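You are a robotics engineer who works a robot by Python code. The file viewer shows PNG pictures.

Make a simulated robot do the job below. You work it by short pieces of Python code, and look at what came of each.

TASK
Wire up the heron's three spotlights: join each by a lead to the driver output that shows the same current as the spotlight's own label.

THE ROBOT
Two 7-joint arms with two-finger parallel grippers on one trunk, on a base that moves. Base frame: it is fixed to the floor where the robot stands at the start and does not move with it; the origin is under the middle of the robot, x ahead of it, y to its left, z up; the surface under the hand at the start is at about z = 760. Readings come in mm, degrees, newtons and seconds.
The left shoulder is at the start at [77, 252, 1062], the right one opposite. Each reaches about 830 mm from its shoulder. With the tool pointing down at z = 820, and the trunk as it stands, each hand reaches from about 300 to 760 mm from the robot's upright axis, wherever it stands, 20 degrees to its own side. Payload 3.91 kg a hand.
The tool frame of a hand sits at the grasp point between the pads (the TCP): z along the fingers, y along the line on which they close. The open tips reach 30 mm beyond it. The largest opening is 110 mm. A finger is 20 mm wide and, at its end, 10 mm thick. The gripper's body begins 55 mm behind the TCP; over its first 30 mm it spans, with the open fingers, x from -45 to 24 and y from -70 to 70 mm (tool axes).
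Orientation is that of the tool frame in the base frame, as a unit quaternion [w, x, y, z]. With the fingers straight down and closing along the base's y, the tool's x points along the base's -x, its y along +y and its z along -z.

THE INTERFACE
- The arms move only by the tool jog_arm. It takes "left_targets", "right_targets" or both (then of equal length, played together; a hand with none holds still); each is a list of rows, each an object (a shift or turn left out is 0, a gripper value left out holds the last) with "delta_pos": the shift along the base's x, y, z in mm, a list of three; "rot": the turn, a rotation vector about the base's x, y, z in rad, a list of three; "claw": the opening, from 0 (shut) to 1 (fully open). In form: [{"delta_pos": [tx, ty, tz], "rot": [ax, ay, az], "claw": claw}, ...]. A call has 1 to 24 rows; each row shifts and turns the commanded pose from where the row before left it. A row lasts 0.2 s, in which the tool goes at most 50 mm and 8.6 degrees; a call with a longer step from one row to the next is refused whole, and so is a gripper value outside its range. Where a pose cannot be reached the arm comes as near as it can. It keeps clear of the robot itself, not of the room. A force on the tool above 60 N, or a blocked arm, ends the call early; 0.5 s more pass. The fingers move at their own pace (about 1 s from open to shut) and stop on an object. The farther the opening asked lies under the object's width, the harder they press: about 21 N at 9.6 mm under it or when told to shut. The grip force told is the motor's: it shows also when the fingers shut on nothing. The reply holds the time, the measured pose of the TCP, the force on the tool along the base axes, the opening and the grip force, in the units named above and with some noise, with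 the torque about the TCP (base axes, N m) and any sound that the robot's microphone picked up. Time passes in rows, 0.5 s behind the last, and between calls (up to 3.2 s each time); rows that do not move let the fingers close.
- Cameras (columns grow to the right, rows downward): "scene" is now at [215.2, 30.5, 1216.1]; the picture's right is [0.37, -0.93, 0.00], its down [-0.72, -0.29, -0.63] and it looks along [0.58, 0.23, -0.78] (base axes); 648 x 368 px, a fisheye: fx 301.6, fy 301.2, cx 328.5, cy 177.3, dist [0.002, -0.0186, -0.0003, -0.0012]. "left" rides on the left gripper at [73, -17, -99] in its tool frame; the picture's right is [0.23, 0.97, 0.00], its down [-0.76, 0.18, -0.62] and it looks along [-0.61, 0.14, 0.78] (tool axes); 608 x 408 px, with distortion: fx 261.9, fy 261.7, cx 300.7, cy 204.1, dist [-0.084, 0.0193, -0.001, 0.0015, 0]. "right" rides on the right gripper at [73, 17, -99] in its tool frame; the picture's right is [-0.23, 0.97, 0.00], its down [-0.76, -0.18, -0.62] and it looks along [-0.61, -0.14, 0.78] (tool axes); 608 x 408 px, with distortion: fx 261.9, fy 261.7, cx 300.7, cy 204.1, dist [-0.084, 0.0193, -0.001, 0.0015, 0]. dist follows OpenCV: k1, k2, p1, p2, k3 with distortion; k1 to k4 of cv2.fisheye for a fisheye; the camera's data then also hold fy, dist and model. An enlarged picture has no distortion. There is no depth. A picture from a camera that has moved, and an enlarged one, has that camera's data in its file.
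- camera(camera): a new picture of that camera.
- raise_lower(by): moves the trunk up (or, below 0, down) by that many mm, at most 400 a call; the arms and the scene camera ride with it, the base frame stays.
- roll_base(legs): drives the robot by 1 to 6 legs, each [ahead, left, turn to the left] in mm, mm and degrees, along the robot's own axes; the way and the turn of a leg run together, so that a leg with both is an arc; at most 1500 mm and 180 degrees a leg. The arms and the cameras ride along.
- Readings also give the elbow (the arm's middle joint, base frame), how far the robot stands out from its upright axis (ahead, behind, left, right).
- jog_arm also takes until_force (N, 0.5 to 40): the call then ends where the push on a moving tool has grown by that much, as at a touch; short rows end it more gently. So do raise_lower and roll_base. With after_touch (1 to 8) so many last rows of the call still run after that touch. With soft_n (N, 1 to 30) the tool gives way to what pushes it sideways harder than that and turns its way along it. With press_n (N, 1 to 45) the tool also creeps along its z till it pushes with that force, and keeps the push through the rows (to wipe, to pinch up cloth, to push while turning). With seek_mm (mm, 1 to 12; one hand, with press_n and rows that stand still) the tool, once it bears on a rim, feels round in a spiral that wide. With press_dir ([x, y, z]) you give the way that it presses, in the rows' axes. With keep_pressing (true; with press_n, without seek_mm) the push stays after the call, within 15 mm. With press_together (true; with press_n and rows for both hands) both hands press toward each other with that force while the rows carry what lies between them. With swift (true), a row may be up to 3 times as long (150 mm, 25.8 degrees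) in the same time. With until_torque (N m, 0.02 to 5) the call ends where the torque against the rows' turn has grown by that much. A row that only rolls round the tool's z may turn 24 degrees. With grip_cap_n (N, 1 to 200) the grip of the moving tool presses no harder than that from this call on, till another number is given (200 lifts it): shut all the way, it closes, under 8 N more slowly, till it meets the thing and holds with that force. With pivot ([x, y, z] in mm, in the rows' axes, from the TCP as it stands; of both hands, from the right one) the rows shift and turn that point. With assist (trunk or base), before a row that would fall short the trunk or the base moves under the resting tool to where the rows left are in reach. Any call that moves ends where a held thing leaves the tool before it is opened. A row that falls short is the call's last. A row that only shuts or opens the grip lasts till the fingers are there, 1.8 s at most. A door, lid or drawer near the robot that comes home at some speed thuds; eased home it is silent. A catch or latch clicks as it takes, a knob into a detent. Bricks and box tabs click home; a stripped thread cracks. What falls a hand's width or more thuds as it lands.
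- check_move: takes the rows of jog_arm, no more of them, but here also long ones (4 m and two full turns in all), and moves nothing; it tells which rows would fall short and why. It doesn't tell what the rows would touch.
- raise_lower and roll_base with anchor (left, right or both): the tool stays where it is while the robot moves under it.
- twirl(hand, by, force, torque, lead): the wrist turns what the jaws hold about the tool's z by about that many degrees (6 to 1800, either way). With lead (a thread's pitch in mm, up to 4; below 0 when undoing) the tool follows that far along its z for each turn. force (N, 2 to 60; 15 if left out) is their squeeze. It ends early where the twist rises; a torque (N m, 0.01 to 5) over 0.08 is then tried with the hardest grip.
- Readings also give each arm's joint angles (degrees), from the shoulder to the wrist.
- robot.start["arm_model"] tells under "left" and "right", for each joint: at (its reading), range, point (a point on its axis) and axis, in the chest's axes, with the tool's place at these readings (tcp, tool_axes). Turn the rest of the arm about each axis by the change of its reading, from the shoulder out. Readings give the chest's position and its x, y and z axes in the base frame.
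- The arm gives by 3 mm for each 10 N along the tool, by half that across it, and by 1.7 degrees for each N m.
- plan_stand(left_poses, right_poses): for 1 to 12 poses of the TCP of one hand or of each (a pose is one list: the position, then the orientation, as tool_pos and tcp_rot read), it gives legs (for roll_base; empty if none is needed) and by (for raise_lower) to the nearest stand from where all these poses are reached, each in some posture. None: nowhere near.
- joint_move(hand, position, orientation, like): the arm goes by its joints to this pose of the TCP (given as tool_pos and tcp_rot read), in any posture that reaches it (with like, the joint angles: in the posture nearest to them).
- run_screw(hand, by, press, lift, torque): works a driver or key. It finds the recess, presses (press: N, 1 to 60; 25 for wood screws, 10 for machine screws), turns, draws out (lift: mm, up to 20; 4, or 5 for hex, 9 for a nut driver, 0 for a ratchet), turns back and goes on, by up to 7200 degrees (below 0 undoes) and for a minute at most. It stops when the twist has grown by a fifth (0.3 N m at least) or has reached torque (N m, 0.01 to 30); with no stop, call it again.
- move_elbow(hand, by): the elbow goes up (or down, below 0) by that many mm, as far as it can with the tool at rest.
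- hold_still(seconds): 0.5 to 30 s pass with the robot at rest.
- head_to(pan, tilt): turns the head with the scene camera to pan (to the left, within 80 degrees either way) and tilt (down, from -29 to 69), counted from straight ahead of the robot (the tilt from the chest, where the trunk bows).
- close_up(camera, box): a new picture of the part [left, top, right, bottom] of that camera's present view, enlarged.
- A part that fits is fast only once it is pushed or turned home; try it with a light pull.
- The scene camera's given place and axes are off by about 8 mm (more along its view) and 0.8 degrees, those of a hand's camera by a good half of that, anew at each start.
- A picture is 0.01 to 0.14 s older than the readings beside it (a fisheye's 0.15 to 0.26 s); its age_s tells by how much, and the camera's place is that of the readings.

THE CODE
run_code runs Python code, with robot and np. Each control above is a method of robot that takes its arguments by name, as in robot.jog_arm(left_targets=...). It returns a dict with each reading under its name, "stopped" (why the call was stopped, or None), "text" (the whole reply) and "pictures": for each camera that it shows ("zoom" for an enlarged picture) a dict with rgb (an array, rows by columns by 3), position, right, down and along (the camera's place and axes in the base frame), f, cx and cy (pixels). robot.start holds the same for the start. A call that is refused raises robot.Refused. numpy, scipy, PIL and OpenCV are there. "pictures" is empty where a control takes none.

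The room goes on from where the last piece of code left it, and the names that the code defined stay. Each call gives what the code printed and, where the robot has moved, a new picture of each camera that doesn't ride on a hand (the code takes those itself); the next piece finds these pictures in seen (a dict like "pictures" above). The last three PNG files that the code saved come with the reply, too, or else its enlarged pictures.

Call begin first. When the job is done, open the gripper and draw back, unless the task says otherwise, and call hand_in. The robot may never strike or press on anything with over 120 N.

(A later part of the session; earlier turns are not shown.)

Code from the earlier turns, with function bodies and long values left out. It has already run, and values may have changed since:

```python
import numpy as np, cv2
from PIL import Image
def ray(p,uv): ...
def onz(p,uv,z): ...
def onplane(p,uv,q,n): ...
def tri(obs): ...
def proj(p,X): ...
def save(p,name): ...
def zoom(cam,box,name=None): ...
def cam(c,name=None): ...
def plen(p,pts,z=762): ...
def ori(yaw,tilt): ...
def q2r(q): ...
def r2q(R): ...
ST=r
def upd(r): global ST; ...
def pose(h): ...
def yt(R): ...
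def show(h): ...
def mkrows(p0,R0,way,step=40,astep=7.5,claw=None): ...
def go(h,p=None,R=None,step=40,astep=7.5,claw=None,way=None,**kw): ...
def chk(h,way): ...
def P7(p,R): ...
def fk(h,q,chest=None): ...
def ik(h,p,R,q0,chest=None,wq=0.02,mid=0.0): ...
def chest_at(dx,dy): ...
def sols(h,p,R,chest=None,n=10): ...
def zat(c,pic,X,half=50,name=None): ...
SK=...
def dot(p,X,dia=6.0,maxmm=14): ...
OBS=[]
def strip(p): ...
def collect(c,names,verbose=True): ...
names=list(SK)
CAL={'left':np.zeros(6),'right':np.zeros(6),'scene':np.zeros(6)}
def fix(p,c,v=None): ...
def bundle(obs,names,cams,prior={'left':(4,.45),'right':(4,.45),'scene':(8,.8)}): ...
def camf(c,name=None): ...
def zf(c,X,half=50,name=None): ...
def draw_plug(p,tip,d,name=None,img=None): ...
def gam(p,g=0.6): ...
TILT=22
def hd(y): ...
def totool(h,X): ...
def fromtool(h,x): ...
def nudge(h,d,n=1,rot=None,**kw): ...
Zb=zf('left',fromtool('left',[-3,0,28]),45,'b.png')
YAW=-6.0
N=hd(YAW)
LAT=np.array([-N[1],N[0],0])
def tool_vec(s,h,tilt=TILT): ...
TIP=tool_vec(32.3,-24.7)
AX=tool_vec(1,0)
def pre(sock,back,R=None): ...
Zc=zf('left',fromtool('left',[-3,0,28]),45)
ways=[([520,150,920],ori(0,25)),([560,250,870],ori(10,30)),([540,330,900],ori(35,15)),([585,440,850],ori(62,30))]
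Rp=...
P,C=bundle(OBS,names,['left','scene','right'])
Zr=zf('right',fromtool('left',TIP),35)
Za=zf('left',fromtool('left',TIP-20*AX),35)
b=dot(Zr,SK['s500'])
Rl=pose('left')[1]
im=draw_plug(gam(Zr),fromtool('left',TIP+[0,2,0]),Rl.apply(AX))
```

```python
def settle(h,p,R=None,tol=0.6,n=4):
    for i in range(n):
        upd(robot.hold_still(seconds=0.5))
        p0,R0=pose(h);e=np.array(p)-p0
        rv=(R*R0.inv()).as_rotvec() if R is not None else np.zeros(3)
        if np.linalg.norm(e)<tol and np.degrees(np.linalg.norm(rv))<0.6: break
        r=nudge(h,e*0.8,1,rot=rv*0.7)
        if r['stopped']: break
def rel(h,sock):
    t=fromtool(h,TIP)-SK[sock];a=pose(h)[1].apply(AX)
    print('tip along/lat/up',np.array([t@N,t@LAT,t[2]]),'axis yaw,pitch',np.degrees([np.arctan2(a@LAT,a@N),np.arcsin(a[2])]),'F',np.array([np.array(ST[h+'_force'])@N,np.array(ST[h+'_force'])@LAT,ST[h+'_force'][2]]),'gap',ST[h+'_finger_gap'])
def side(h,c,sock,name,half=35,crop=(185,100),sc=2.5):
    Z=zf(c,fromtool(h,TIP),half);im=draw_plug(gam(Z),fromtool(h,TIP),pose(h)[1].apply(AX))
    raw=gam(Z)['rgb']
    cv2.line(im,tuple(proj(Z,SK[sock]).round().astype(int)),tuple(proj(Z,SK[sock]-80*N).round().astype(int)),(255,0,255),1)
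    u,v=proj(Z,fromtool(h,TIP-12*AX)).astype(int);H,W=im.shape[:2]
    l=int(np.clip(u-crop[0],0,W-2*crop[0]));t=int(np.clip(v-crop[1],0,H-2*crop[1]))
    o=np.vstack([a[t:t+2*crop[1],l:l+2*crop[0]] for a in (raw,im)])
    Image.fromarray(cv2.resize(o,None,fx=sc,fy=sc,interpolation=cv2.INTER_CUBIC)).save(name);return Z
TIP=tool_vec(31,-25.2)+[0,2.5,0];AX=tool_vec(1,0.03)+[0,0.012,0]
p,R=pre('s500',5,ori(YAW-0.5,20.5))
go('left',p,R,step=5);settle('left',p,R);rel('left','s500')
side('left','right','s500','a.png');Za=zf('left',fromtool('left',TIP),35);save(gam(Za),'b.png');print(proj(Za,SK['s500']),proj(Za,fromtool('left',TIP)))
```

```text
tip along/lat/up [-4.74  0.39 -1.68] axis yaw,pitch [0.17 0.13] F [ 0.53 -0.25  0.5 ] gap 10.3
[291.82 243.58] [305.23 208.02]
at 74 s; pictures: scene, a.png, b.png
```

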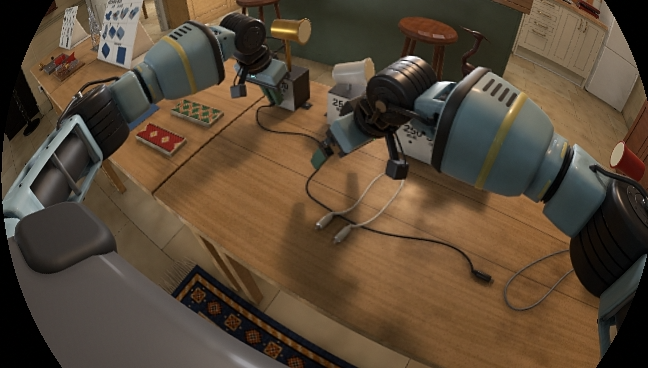

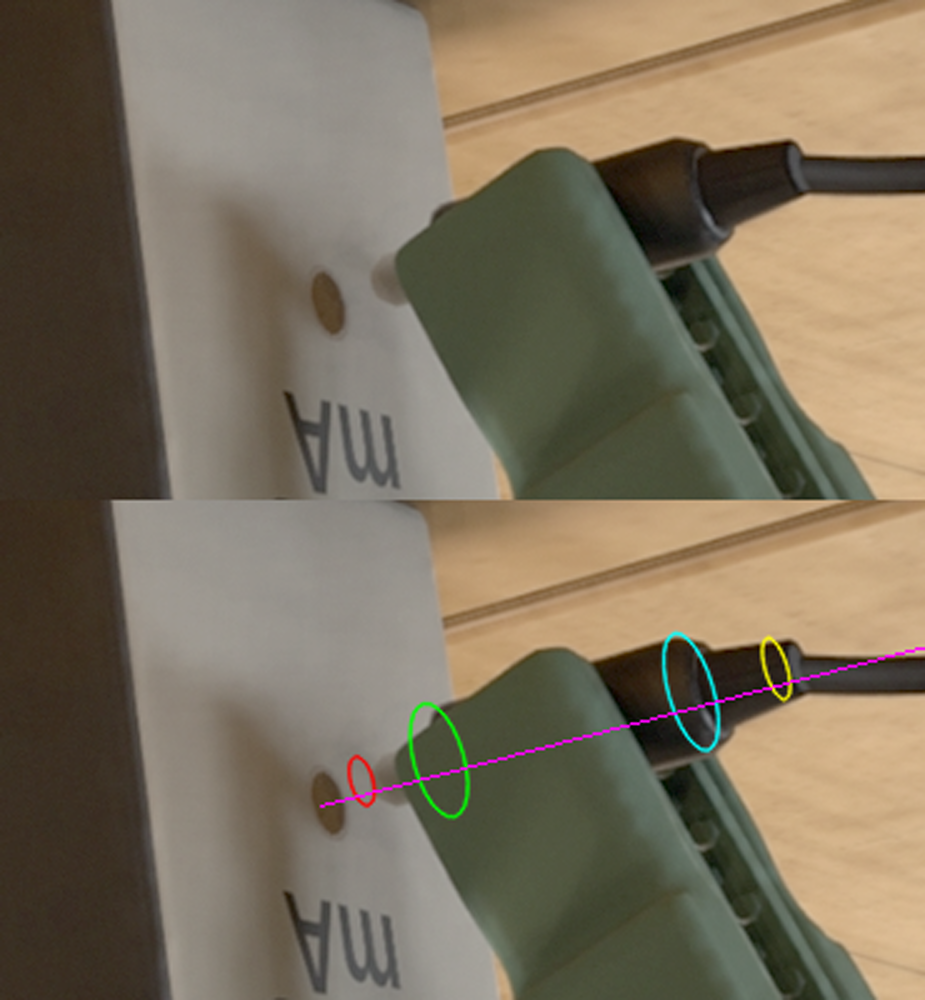

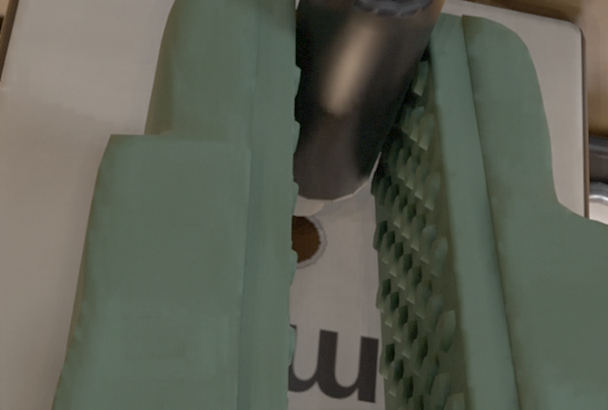

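```python
nudge('left',2*N+[0,0,0.9],2);upd(robot.hold_still(seconds=0.5));rel('left','s500')
r=nudge('left',14*N,14,until_force=6);rel('left','s500');print([l for l in r['text'].split('\n') if 'sound' in l or 'hear' in l or 'click' in l])
side('left','right','s500','a.png');Za=zf('left',fromtool('left',TIP),35);save(gam(Za),'b.png')
```

```text
tip along/lat/up [-2.18 -0.04 -0.58] axis yaw,pitch [0.17 0.13] F [ 0.33 -0.27 -0.3 ] gap 10.3
STOPPED: stopped in row 12 (left hand): the force on the tool changed by as much as was asked; the commanded pose now lies on the row's line, as far along as the tool got
tip along/lat/up [ 4.2   0.55 -0.08] axis yaw,pitch [0.66 0.13] F [-2.52  1.95  0.1 ] gap 10.3
[]
at 78 s; pictures: scene, a.png, b.png
```

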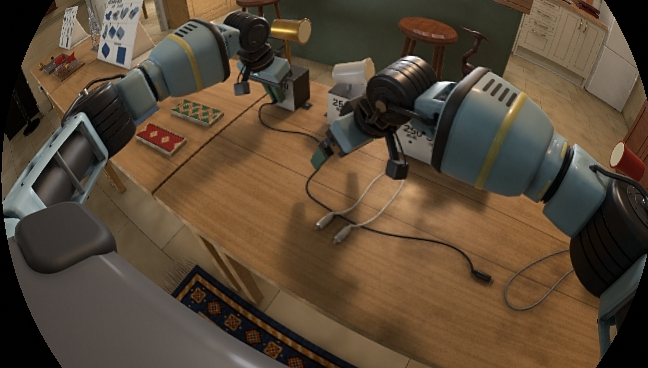

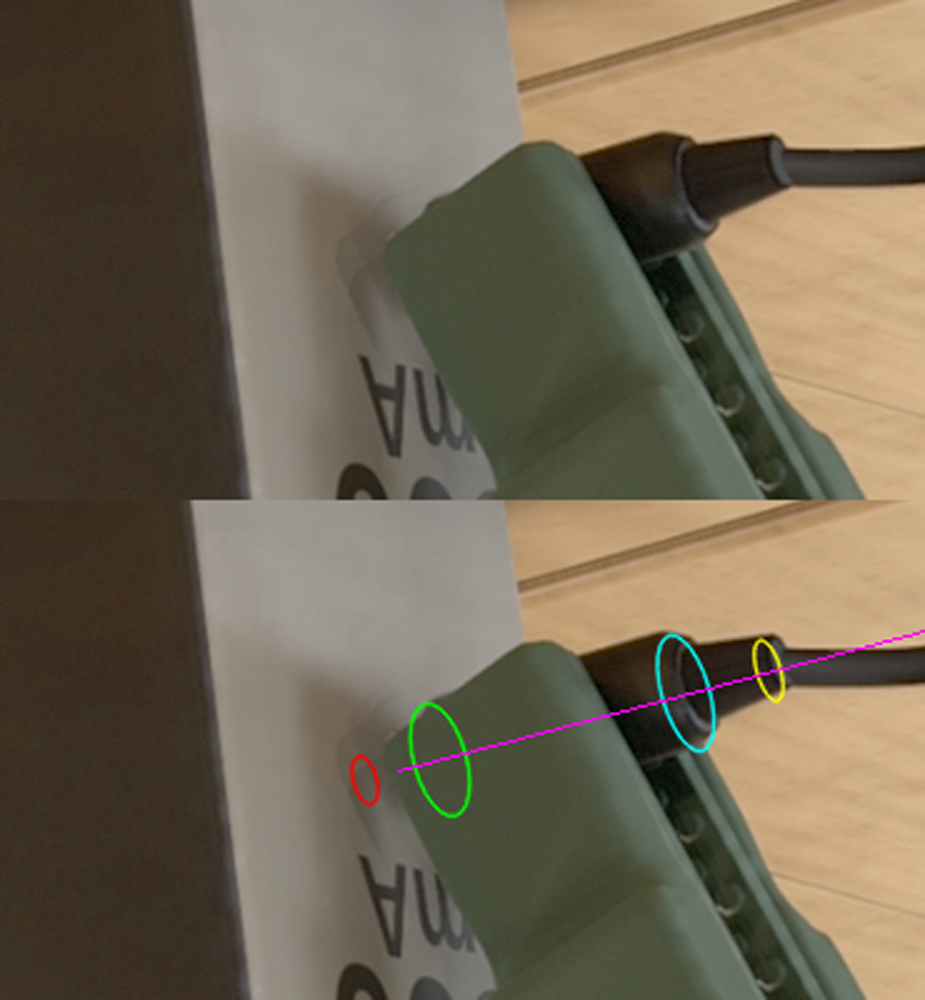

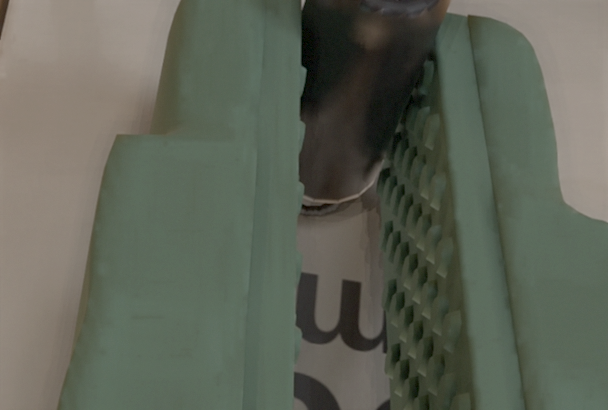

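```python
def extra(r):
    keys=('time:','left_','right_','trunk travel','robot x','stands out','chest','head pan','left joints','right joints')
    e=[l for l in r['text'].split('\n') if not l.startswith(keys)]
    if e: print('   >>',e)
for i in range(7):
    r=nudge('left',1.5*N,2);extra(r);rel('left','s500')
    if r['stopped'] or np.array(ST['left_force'])@N<-14: break
side('left','right','s500','a.png');Za=zf('left',fromtool('left',TIP),35);save(gam(Za),'b.png')
```

```text
tip along/lat/up [ 4.25  0.48 -0.14] axis yaw,pitch [0.28 0.02] F [-5.47  2.34  0.9 ] gap 10.3
tip along/lat/up [ 4.49  0.61 -0.2 ] axis yaw,pitch [ 0.28 -0.09] F [-6.44  1.03  0.6 ] gap 10.3
tip along/lat/up [ 6.42  1.26 -0.22] axis yaw,pitch [ 0.26 -0.31] F [-9.23  0.74 -1.4 ] gap 10.3
tip along/lat/up [ 6.87  1.28 -0.19] axis yaw,pitch [ 0.28 -0.45] F [-10.72   1.59  -1.6 ] gap 10.3
tip along/lat/up [9.58 0.91 0.08] axis yaw,pitch [ 0.3  -0.32] F [-10.     1.36   0.9 ] gap 10.3
   >> ['heard: snap']
tip along/lat/up [11.02  1.11 -1.06] axis yaw,pitch [ 0.41 -0.21] F [-9.11  1.56 -0.3 ] gap 10.3
tip along/lat/up [11.36  1.06 -1.15] axis yaw,pitch [ 0.41 -0.57] F [-11.28   1.13   0.  ] gap 10.3
at 82 s; pictures: scene, a.png, b.png
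```

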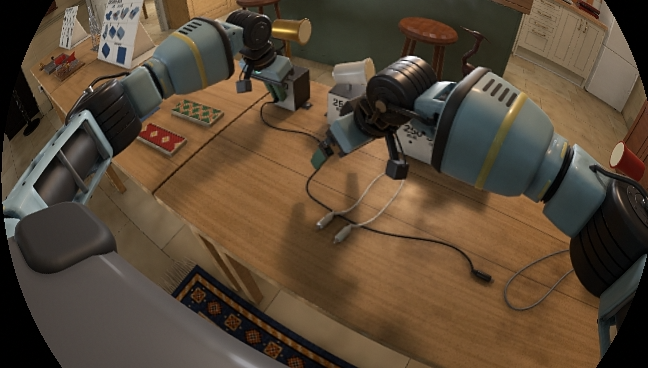

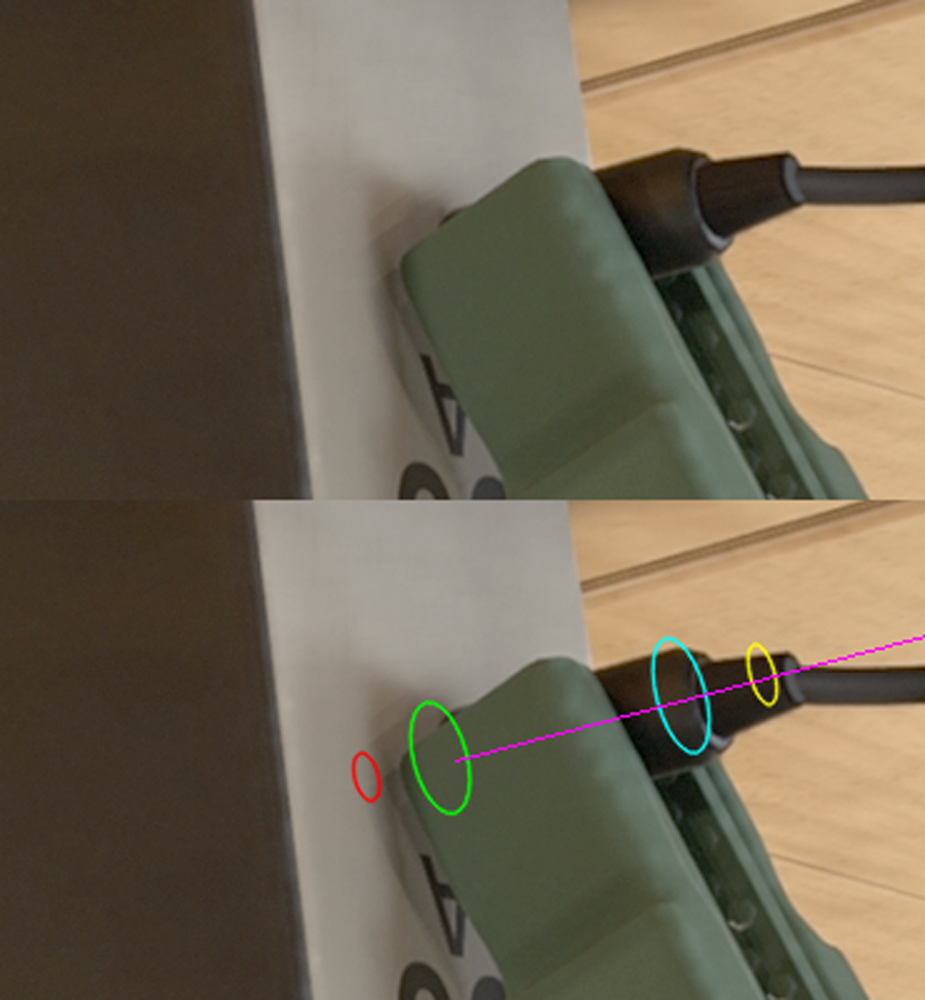

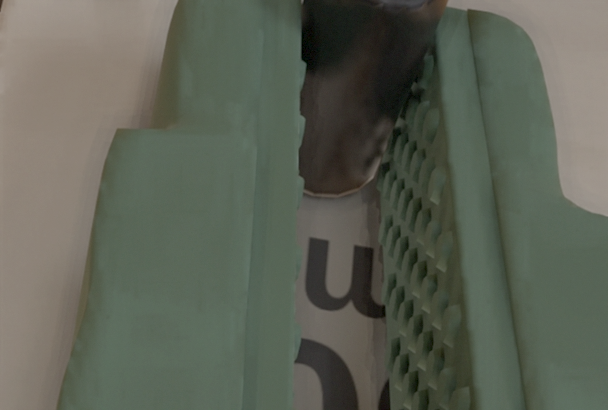

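```python
def Fn(h): return float(np.array(ST[h+'_force'])@N)
for i in range(2):
    r=nudge('left',1.2*N,2);extra(r);rel('left','s500')
    if Fn('left')<-14: break
for i in range(10):
    r=nudge('left',-1.3*N,1);extra(r);r=upd(robot.hold_still(seconds=0.5));extra(r);rel('left','s500')
    if Fn('left')>1.5: break
```

```text
tip along/lat/up [11.19  0.23 -0.71] axis yaw,pitch [ 0.28 -0.68] F [-14.49   0.09   0.3 ] gap 10.3
tip along/lat/up [11.29  0.4  -0.59] axis yaw,pitch [ 0.53 -0.45] F [-12.6   2.2   0.2] gap 10.4
tip along/lat/up [11.25  0.34 -0.62] axis yaw,pitch [ 0.41 -0.32] F [-8.68  2.2   0.1 ] gap 10.4
tip along/lat/up [11.26  0.22 -0.6 ] axis yaw,pitch [ 0.28 -0.09] F [-4.67  1.42 -1.  ] gap 10.3
tip along/lat/up [11.26  0.33 -0.48] axis yaw,pitch [0.41 0.13] F [-2.19  3.59 -1.4 ] gap 10.4
tip along/lat/up [11.22  0.32 -0.51] axis yaw,pitch [0.41 0.26] F [ 1.18  3.14 -2.4 ] gap 10.4
tip along/lat/up [11.23  0.25 -0.49] axis yaw,pitch [0.39 0.49] F [ 5.12  1.95 -1.7 ] gap 10.3
at 87 s; pictures: scene
```

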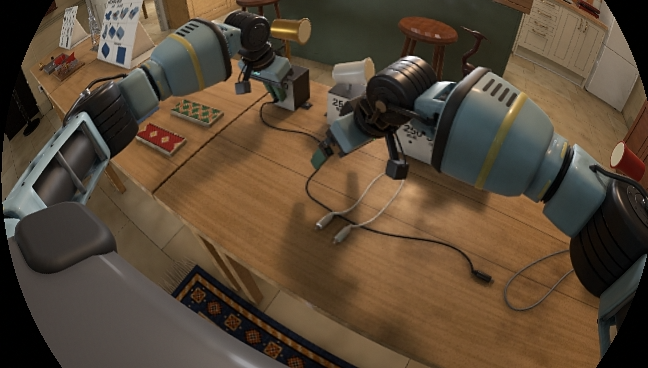

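```python
r=nudge('left',2.0*N,2);rel('left','s500')
r=upd(robot.jog_arm(left_targets=[{'claw':0.28}]));extra(r);rel('left','s500')
r=nudge('left',-15*N+[0,0,35],5);extra(r)
r=nudge('left',-40*N+[0,0,30],3);extra(r);show('left')
Zr=zf('right',SK['s500']-15*N,30,'a.png');Za=zf('left',SK['s500']-15*N,40,'b.png')
```

```text
tip along/lat/up [11.27  0.26 -0.55] axis yaw,pitch [0.39 0.38] F [-0.37  3.48  0.  ] gap 10.3
tip along/lat/up [11.17 -0.19 -0.01] axis yaw,pitch [0.41 0.26] F [-1.44 -0.65 -0.6 ] gap 30.7
left t 91.8 p [651.4 672.8 890.9] yaw/tilt/roll [-6.26 20.76  0.21] F [0.4, -0.4, 0.5] M [0.01, 0.0, 0.0] gap 30.7 grip 0.1 
   J [107.2, 52.5, -64.8, 79.3, 72.1, -81.3, 17.2] elbow [296.3, 772.7, 1013.4]
at 92 s; pictures: scene, a.png, b.png
```

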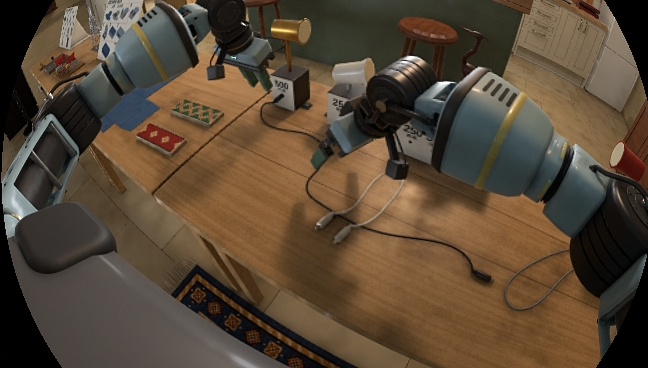

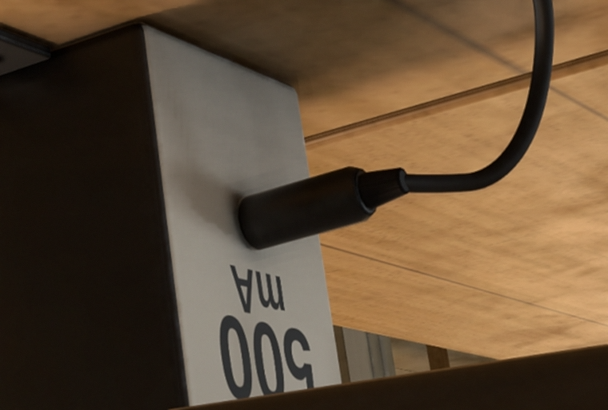

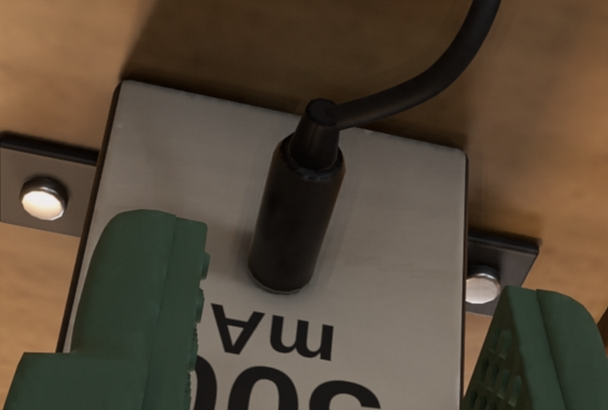

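```python
go('right',way=[([540,330,920],ori(35,15)),([500,120,980],ori(0,15)),([450,-40,1020],ori(0,10))],step=30);show('right')
Zw=zf('scene',[460,420,767],35,'a.png')
way=[([540,600,930],ori(-50,TILT)),([500,480,920],ori(-125,TILT)),([475,395,860],ori(-200,TILT))]
chk('left',way+[([462,398,792],ori(-200,TILT))])
```

```text
right t 96.0 p [ 450.5  -40.4 1020. ] yaw/tilt/roll [ 0.1  10.1  -0.12] F [0.5, 1.0, 0.3] M [-0.01, 0.0, -0.04] gap 110.1 grip 0.0 
   J [139.5, 66.2, -83.8, 119.7, -81.2, 99.6, -125.8] elbow [230.1, -270.9, 1111.1]
every row is in reach
at 96 s; pictures: scene, a.png
```

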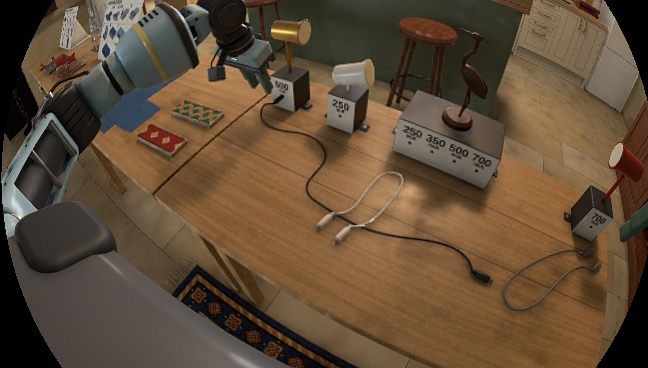

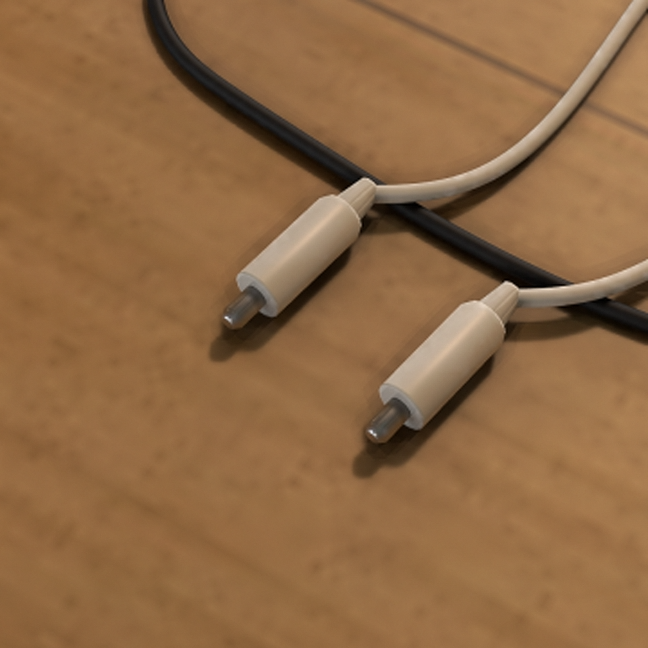

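```python
def from_scene(Z,tipuv,tailuv,z=767.):
    t=onz(Z,tipuv,z);e=onz(Z,tailuv,z);y=np.degrees(np.arctan2(*(t-e)[[1,0]]));print('tip',t,'yaw',round(y,1),'len',round(np.linalg.norm(t-e),1));return t,y
w1=from_scene(Zw,(229,322),(369,187));w2=from_scene(Zw,(373,436),(512,291))
tip,yaw=w2;yaw-=360
gp=tip-33*hd(yaw);gp[2]=825
go('left',way=way[:2]+[(gp+[0,0,35],ori(yaw,TILT)),(gp,ori(yaw,TILT))],step=25);upd(robot.hold_still(seconds=0.5));show('left')
Za=zf('left',tip-20*hd(yaw)+[0,0,10],60)
Zs=zf('scene',tip-20*hd(yaw)+[0,0,10],30)
draw_plug(Za,tip,hd(yaw),'a.png');draw_plug(Zs,tip,hd(yaw),'b.png');
```

```text
tip [449.94 439.01 767.  ] yaw 163.4 len 45.7
tip [438.45 400.24 767.  ] yaw 163.5 len 45.9
left t 103.0 p [472.  388.3 827. ] yaw/tilt/roll [163.45  22.39  -0.12] F [-0.3, -0.5, 0.5] M [0.03, 0.04, 0.02] gap 30.7 grip 0.0 
   J [116.8, 24.2, -92.8, 90.1, 102.0, -99.5, -129.7] elbow [390.6, 636.9, 1033.1]
at 103 s; pictures: scene, a.png, b.png
```

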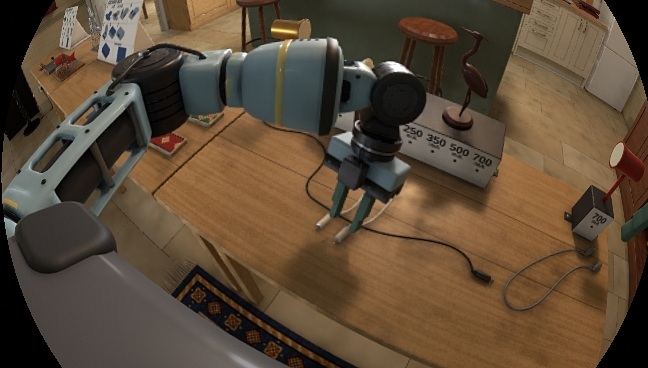

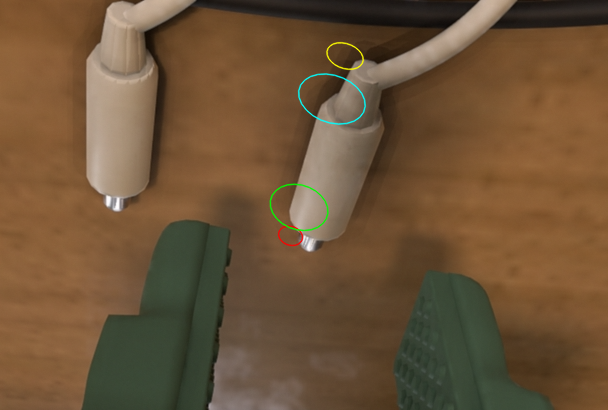

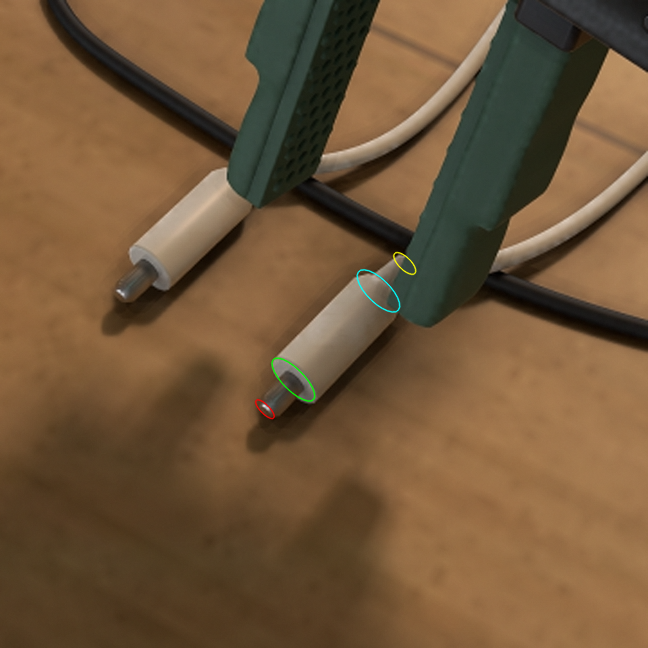

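```python
t2,y2=from_scene(Za,(311,244),(366,71))
print(tri([(Za,(311,244)),(Zs,(265,409))]))
draw_plug(Za,t2,hd(y2),'a.png')
tip=t2;yaw=y2-360
gp=tip-33.5*hd(yaw);gp[2]=800
go('left',gp,ori(yaw,TILT),step=8);upd(robot.hold_still(seconds=0.5));show('left');print(gp)
Za=zf('left',tip-20*hd(yaw),45);draw_plug(Za,tip,hd(yaw),'b.png')
print(totool('left',tip),totool('left',tip-37*hd(yaw)))
```

```text
tip [435.81 396.11 767.  ] yaw 164.2 len 45.4
(array([437.44, 397.77, 768.74]), [1.95, 1.95])
left t 104.6 p [467.3 389.3 800. ] yaw/tilt/roll [163.95  21.66  -0.09] F [0.1, -0.3, 0.0] M [0.0, -0.03, 0.0] gap 30.7 grip 0.1 
   J [114.2, 24.4, -93.6, 90.7, 99.2, -97.0, -129.1] elbow [389.8, 637.4, 1017.2]
[468.05 387.01 800.  ]
[-17.7    2.21  42.53] [16.69  2.03 28.87]
at 105 s; pictures: scene, a.png, b.png
```

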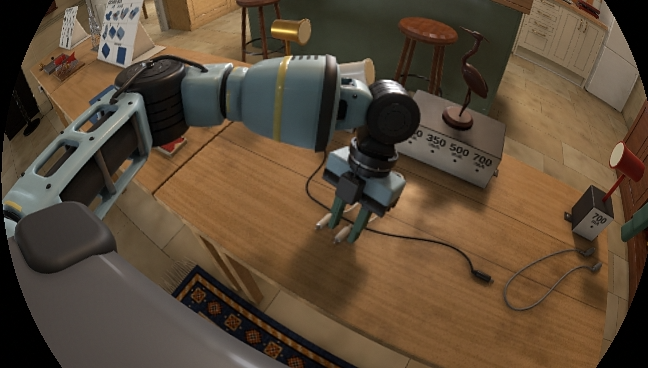

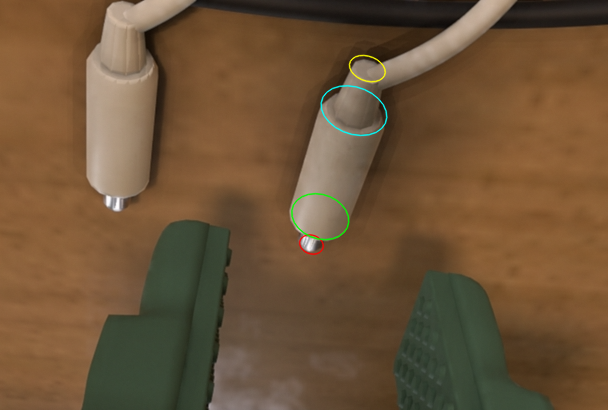

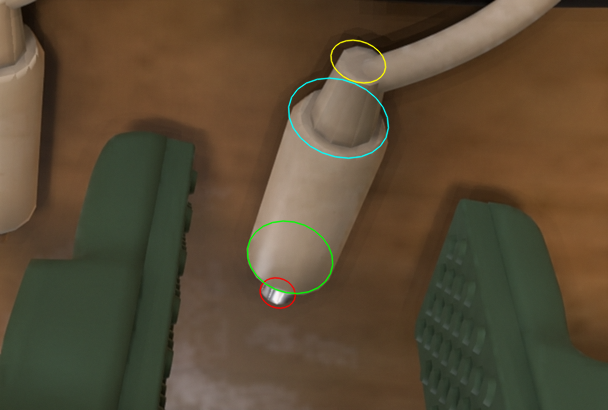

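```python
def descend_close(h,gp):
    p0,_=pose(h);e=gp-p0;e[2]=795.5-p0[2]
    nudge(h,e,3);
    r=upd(robot.jog_arm(**{h+'_targets':[{'delta_pos':[0,0,-0.8]}]*10},until_force=2.5));show(h)
    if not r['stopped']: print('NO TOUCH')
    r=upd(robot.hold_still(seconds=0.5))
    if ST[h+'_force'][2]>1.5: nudge(h,[0,0,0.7])
    upd(robot.jog_arm(**{h+'_targets':[{'claw':0.17}]}));upd(robot.jog_arm(**{h+'_targets':[{'claw':0.0},{}, {}]}));show(h)
descend_close('left',gp)
T0=totool('left',tip);A0=pose('left')[1].inv().apply(hd(yaw));print(T0,A0)
Za=zf('left',fromtool('left',[-3,0,28]),40);draw_plug(Za,tip,hd(yaw),'a.png')
nudge('left',[0,0,35],4);show('left')
Zb=zf('left',fromtool('left',[-3,0,28]),40)
draw_plug(Zb,fromtool('left',T0),pose('left')[1].apply(A0),'b.png')
Zs=zf('scene',fromtool('left',[-3,0,28]),27);draw_plug(Zs,fromtool('left',T0),pose('left')[1].apply(A0),'c.png');
```

```text
STOPPED: stopped in row 7 (left hand): the force on the tool changed by as much as was asked; the commanded pose now lies on the row's line, as far along as the tool got
left t 107.4 p [468.  386.2 791.8] yaw/tilt/roll [163.95  21.66  -0.09] F [0.5, -0.3, 1.4] M [-0.02, 0.02, -0.03] gap 30.7 grip 0.0 
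   J [113.3, 23.9, -93.8, 90.1, 98.5, -96.4, -129.3] elbow [388.6, 635.8, 1011.8]
left t 109.4 p [468.2 387.  790.9] yaw/tilt/roll [163.95  21.66  -0.09] F [-0.4, 0.5, 0.2] M [-0.01, 0.01, -0.03] gap 11.0 grip 21.1 
   J [113.3, 24.0, -93.8, 90.2, 98.5, -96.4, -129.3] elbow [388.6, 635.8, 1011.8]
[-22.45   0.24  34.63] [-0.93  0.    0.37]
left t 110.6 p [469.  386.5 828.3] yaw/tilt/roll [163.95  21.66  -0.09] F [-0.3, -0.5, 0.0] M [0.0, 0.03, 0.0] gap 11.0 grip 20.9 
   J [115.9, 24.6, -91.4, 91.6, 101.0, -99.8, -127.9] elbow [389.2, 636.3, 1027.9]
at 111 s; pictures: scene, a.png, b.png, c.png
```

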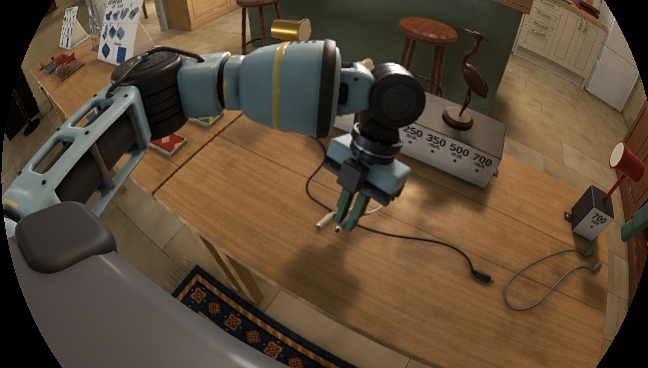

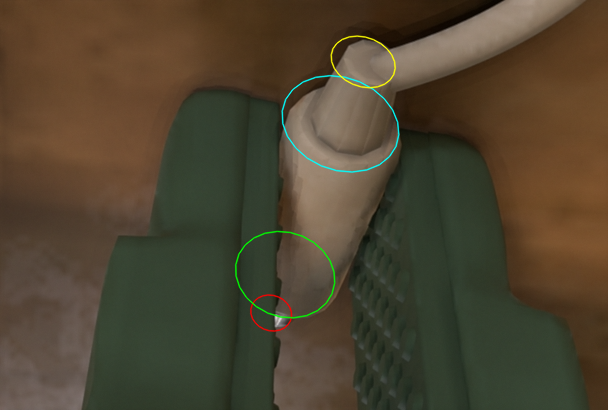

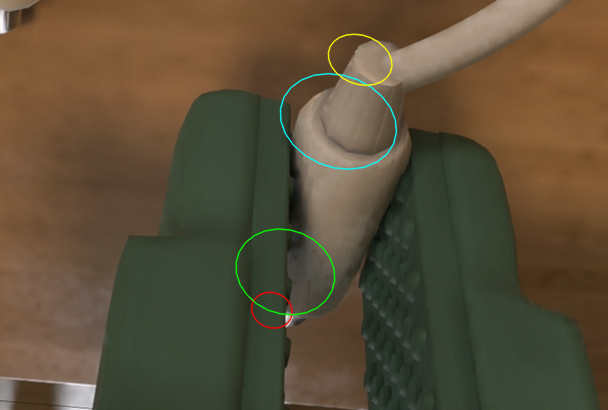

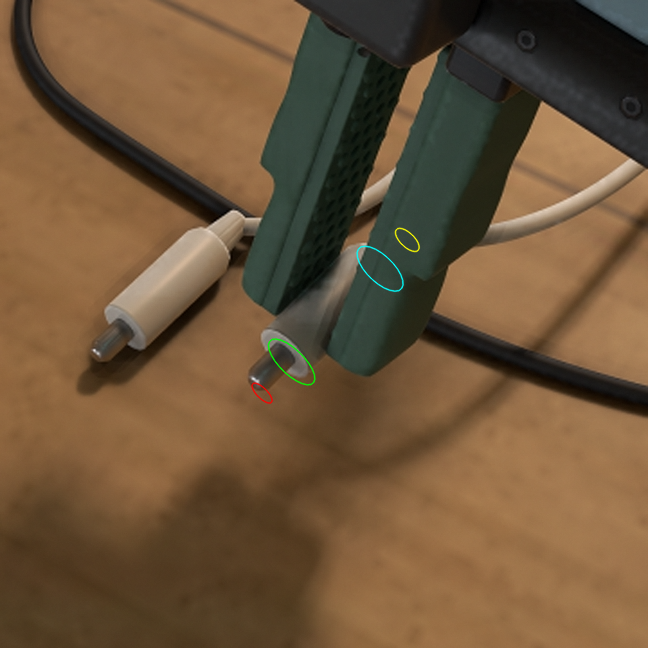

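```python
way=[([495,385,890],ori(-196,TILT)),([545,390,910],ori(-105,TILT)),([590,460,900],ori(-40,TILT)),([615,517,860],ori(-6,TILT))]
chk('left',way)
go('left',way=way,step=15,astep=5);show('left')
L=camf('left','a.png')
```

```text
every row is in reach
left t 120.4 p [613.4 518.8 858.3] yaw/tilt/roll [-5.78 22.27  0.32] F [-0.7, 0.0, 0.1] M [0.02, -0.01, 0.02] gap 11.0 grip 21.2 
   J [127.5, 45.4, -102.3, 97.6, 75.2, -66.3, 50.4] elbow [331.8, 743.6, 1082.8]
at 121 s; pictures: scene, a.png
```

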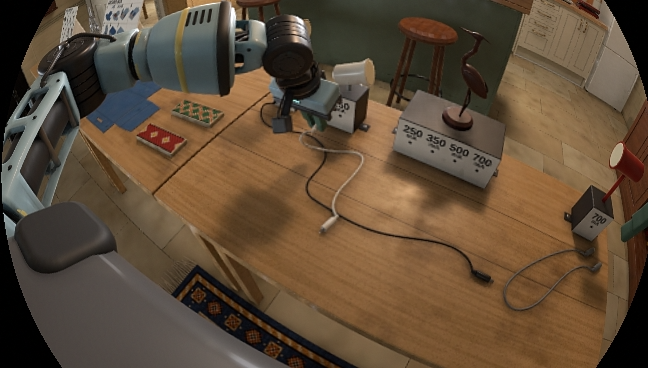

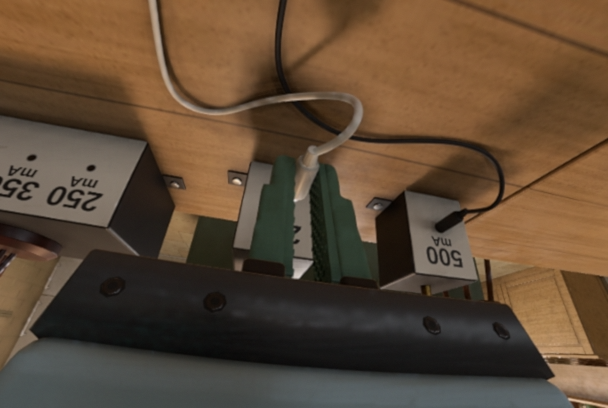

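```python
TIP=T0+[0,1.9,0];AX=A0+[0,0.012,0]
p,R=pre('s250',25,ori(YAW-0.5,21.7))
go('left',p,R,step=12);upd(robot.hold_still(seconds=0.5));rel('left','s250')
ways=[([520,150,930],ori(20,20)),([590,290,850],ori(62,22))]
chk('right',ways);go('right',way=ways,step=30);upd(robot.hold_still(seconds=0.5));show('right');rel('left','s250')
Rp=camf('right','c.png')
side('left','right','s250','a.png');Za=zf('left',fromtool('left',TIP-12*AX),40);draw_plug(Za,fromtool('left',TIP),pose('left')[1].apply(AX),'b.png');
```

```text
tip along/lat/up [-25.    -1.17  -1.57] axis yaw,pitch [0.45 0.04] F [0.39 0.14 0.4 ] gap 11.0
right hand would fall short: row 2 (row 2: joint 7 at its end (1 is at the shoulder); short by 7.0 mm and 2.0 degrees; another posture of the arm reaches the last pose; with assist the robot looks for a place from which the rows are in reach)
right t 126.4 p [588.7 283.3 855.1] yaw/tilt/roll [59.91 22.06 -0.07] F [-0.6, 0.7, -0.4] M [0.04, 0.01, -0.01] gap 110.1 grip 0.0 
   J [123.6, 17.2, -97.5, 83.8, -90.6, 61.3, -172.6] elbow [406.9, -45.9, 1067.5]
tip along/lat/up [-25.09  -1.3   -1.71] axis yaw,pitch [ 0.4  -0.18] F [-0.37 -0.34 -0.4 ] gap 11.0
at 126 s; pictures: scene, c.png, a.png, b.png
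```

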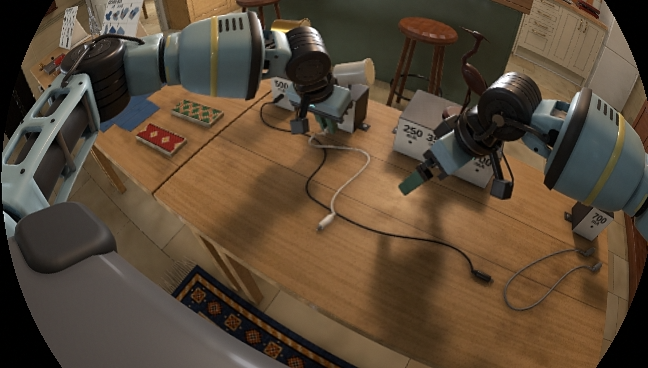

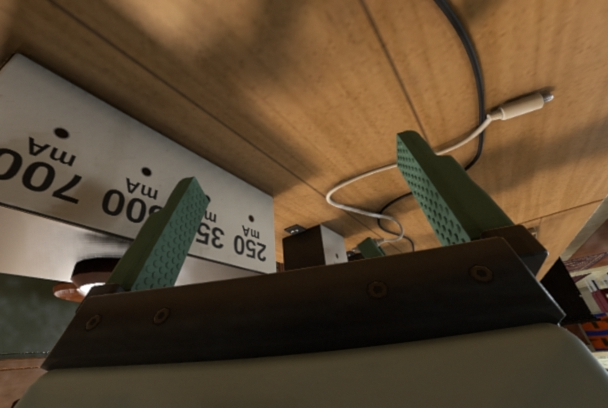

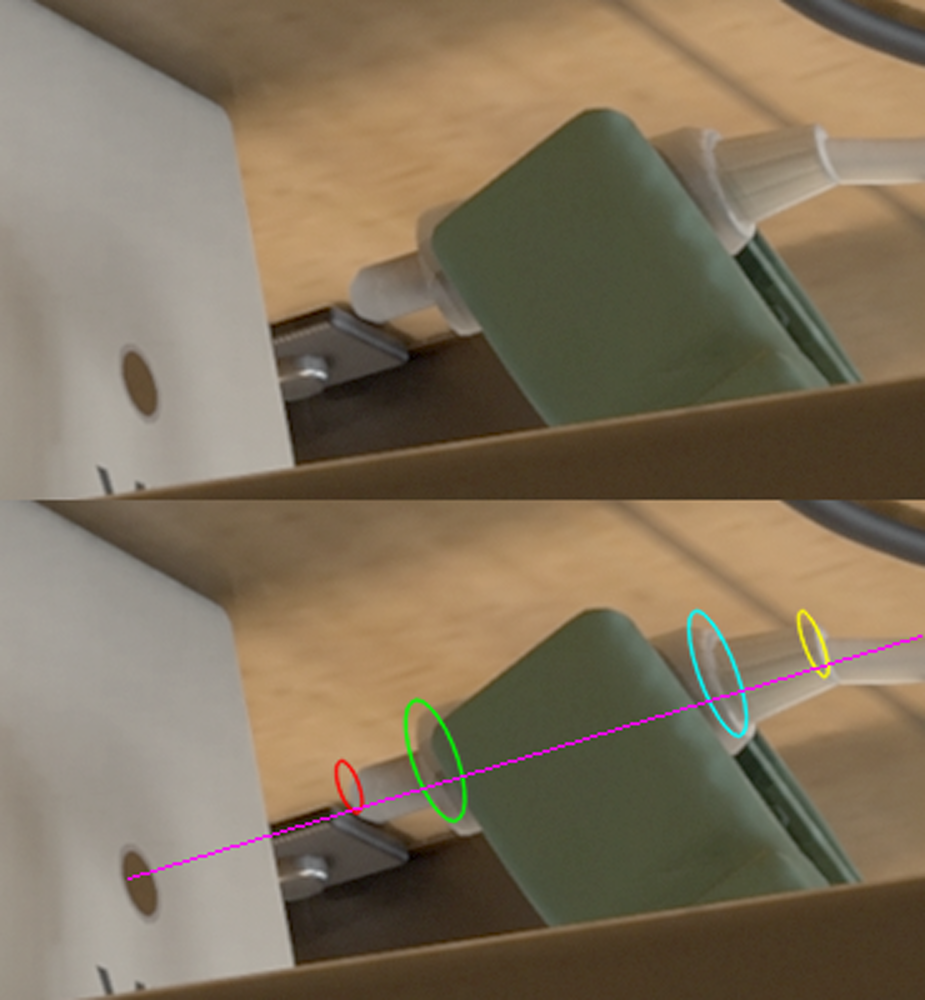

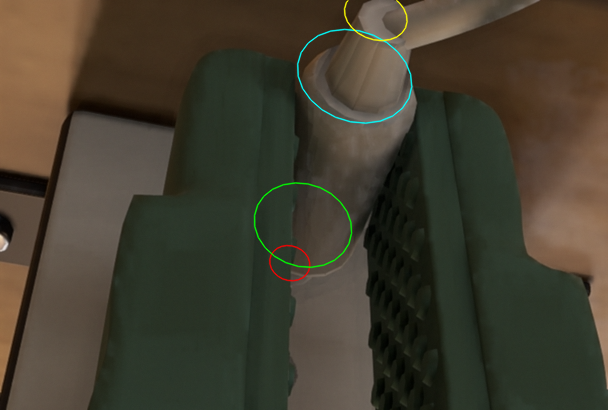

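```python
TIP=TIP+tool_vec(0.5,0.4)+[0,0.5,0]
def approach(h,sock,back,R):
    p,R=pre(sock,back+4,R);go(h,p,R,step=6)
    for k in range(3):
        upd(robot.hold_still(seconds=0.5))
        t=fromtool(h,TIP)-SK[sock];al=t@N;e=-(t-al*N)
        if k>0 and np.linalg.norm(e)<0.6: break
        nudge(h,0.6*e+N*max(0,(-back-al))*(0.6 if k==0 else 0.8),2)
    upd(robot.hold_still(seconds=0.5));rel(h,sock)
approach('left','s250',4,ori(YAW-0.8,21.7))
side('left','right','s250','a.png');Za=zf('left',fromtool('left',TIP),35);save(gam(Za),'b.png');print(proj(Za,SK['s250']),proj(Za,fromtool('left',TIP)))
Zs=zf('scene',SK['s250']+[0,0,80],50,'c.png')
```

```text
tip along/lat/up [-4.29 -0.04  0.47] axis yaw,pitch [ 0.2  -0.05] F [ 0.25 -0.48  0.5 ] gap 11.0
[302.15 221.58] [308.27 206.09]
at 131 s; pictures: scene, a.png, b.png, c.png
```

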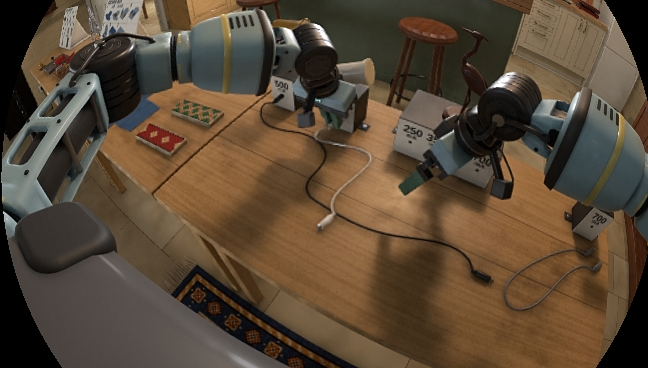

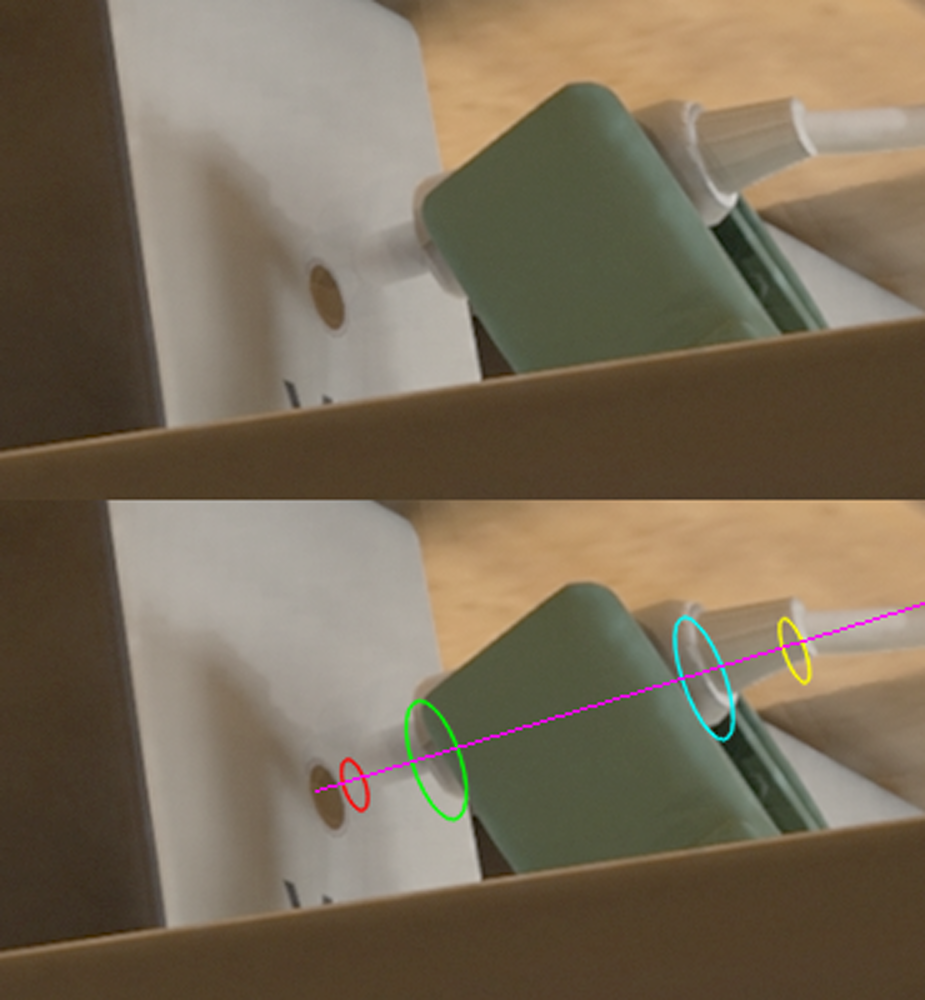

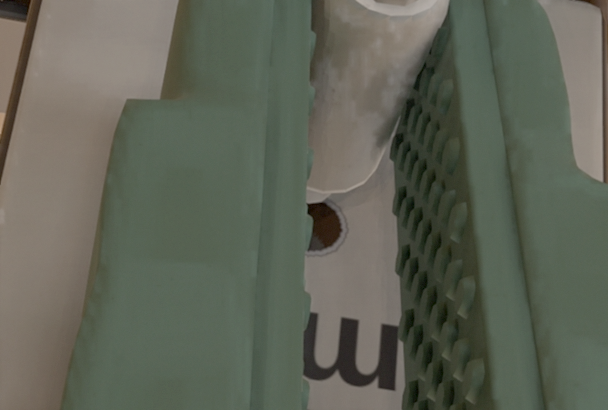

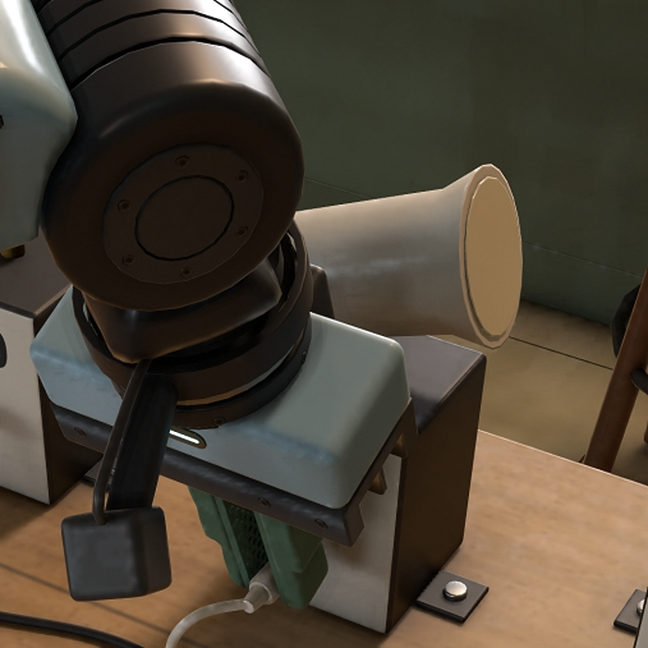

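```python
show('left');upd(robot.hold_still(seconds=0.5));show('left');rel('left','s250');print(ST['robot x, y, heading'],ST['chest position'])
side('left','right','s250','a.png');Za=zf('left',fromtool('left',TIP),35);draw_plug(gam(Za),fromtool('left',TIP),pose('left')[1].apply(AX),'b.png');print(proj(Za,SK['s250']),proj(Za,fromtool('left',TIP)))
```

```text
left t 130.6 p [673.4 509.1 824.2] yaw/tilt/roll [-6.77 21.61  0.01] F [0.2, -0.5, 0.5] M [0.01, -0.02, -0.02] gap 11.0 grip 21.0 
   J [123.0, 36.2, -102.2, 79.4, 78.6, -61.5, 40.8] elbow [365.1, 699.3, 1059.6]
left t 131.1 p [673.4 509.2 824.2] yaw/tilt/roll [-6.77 21.61  0.01] F [-0.2, -0.2, 0.5] M [-0.02, -0.03, -0.04] gap 11.0 grip 21.2 
   J [123.0, 36.2, -102.2, 79.4, 78.6, -61.5, 40.8] elbow [365.1, 699.3, 1059.6]
tip along/lat/up [-4.3   0.06  0.47] axis yaw,pitch [ 0.2  -0.05] F [-0.18 -0.22  0.5 ] gap 11.0
[-1.2, 276.6, 0.2] [59.6, 274.8, 1073.5]
[302.15 221.52] [309.2  206.14]
at 131 s; pictures: scene, a.png, b.png
```

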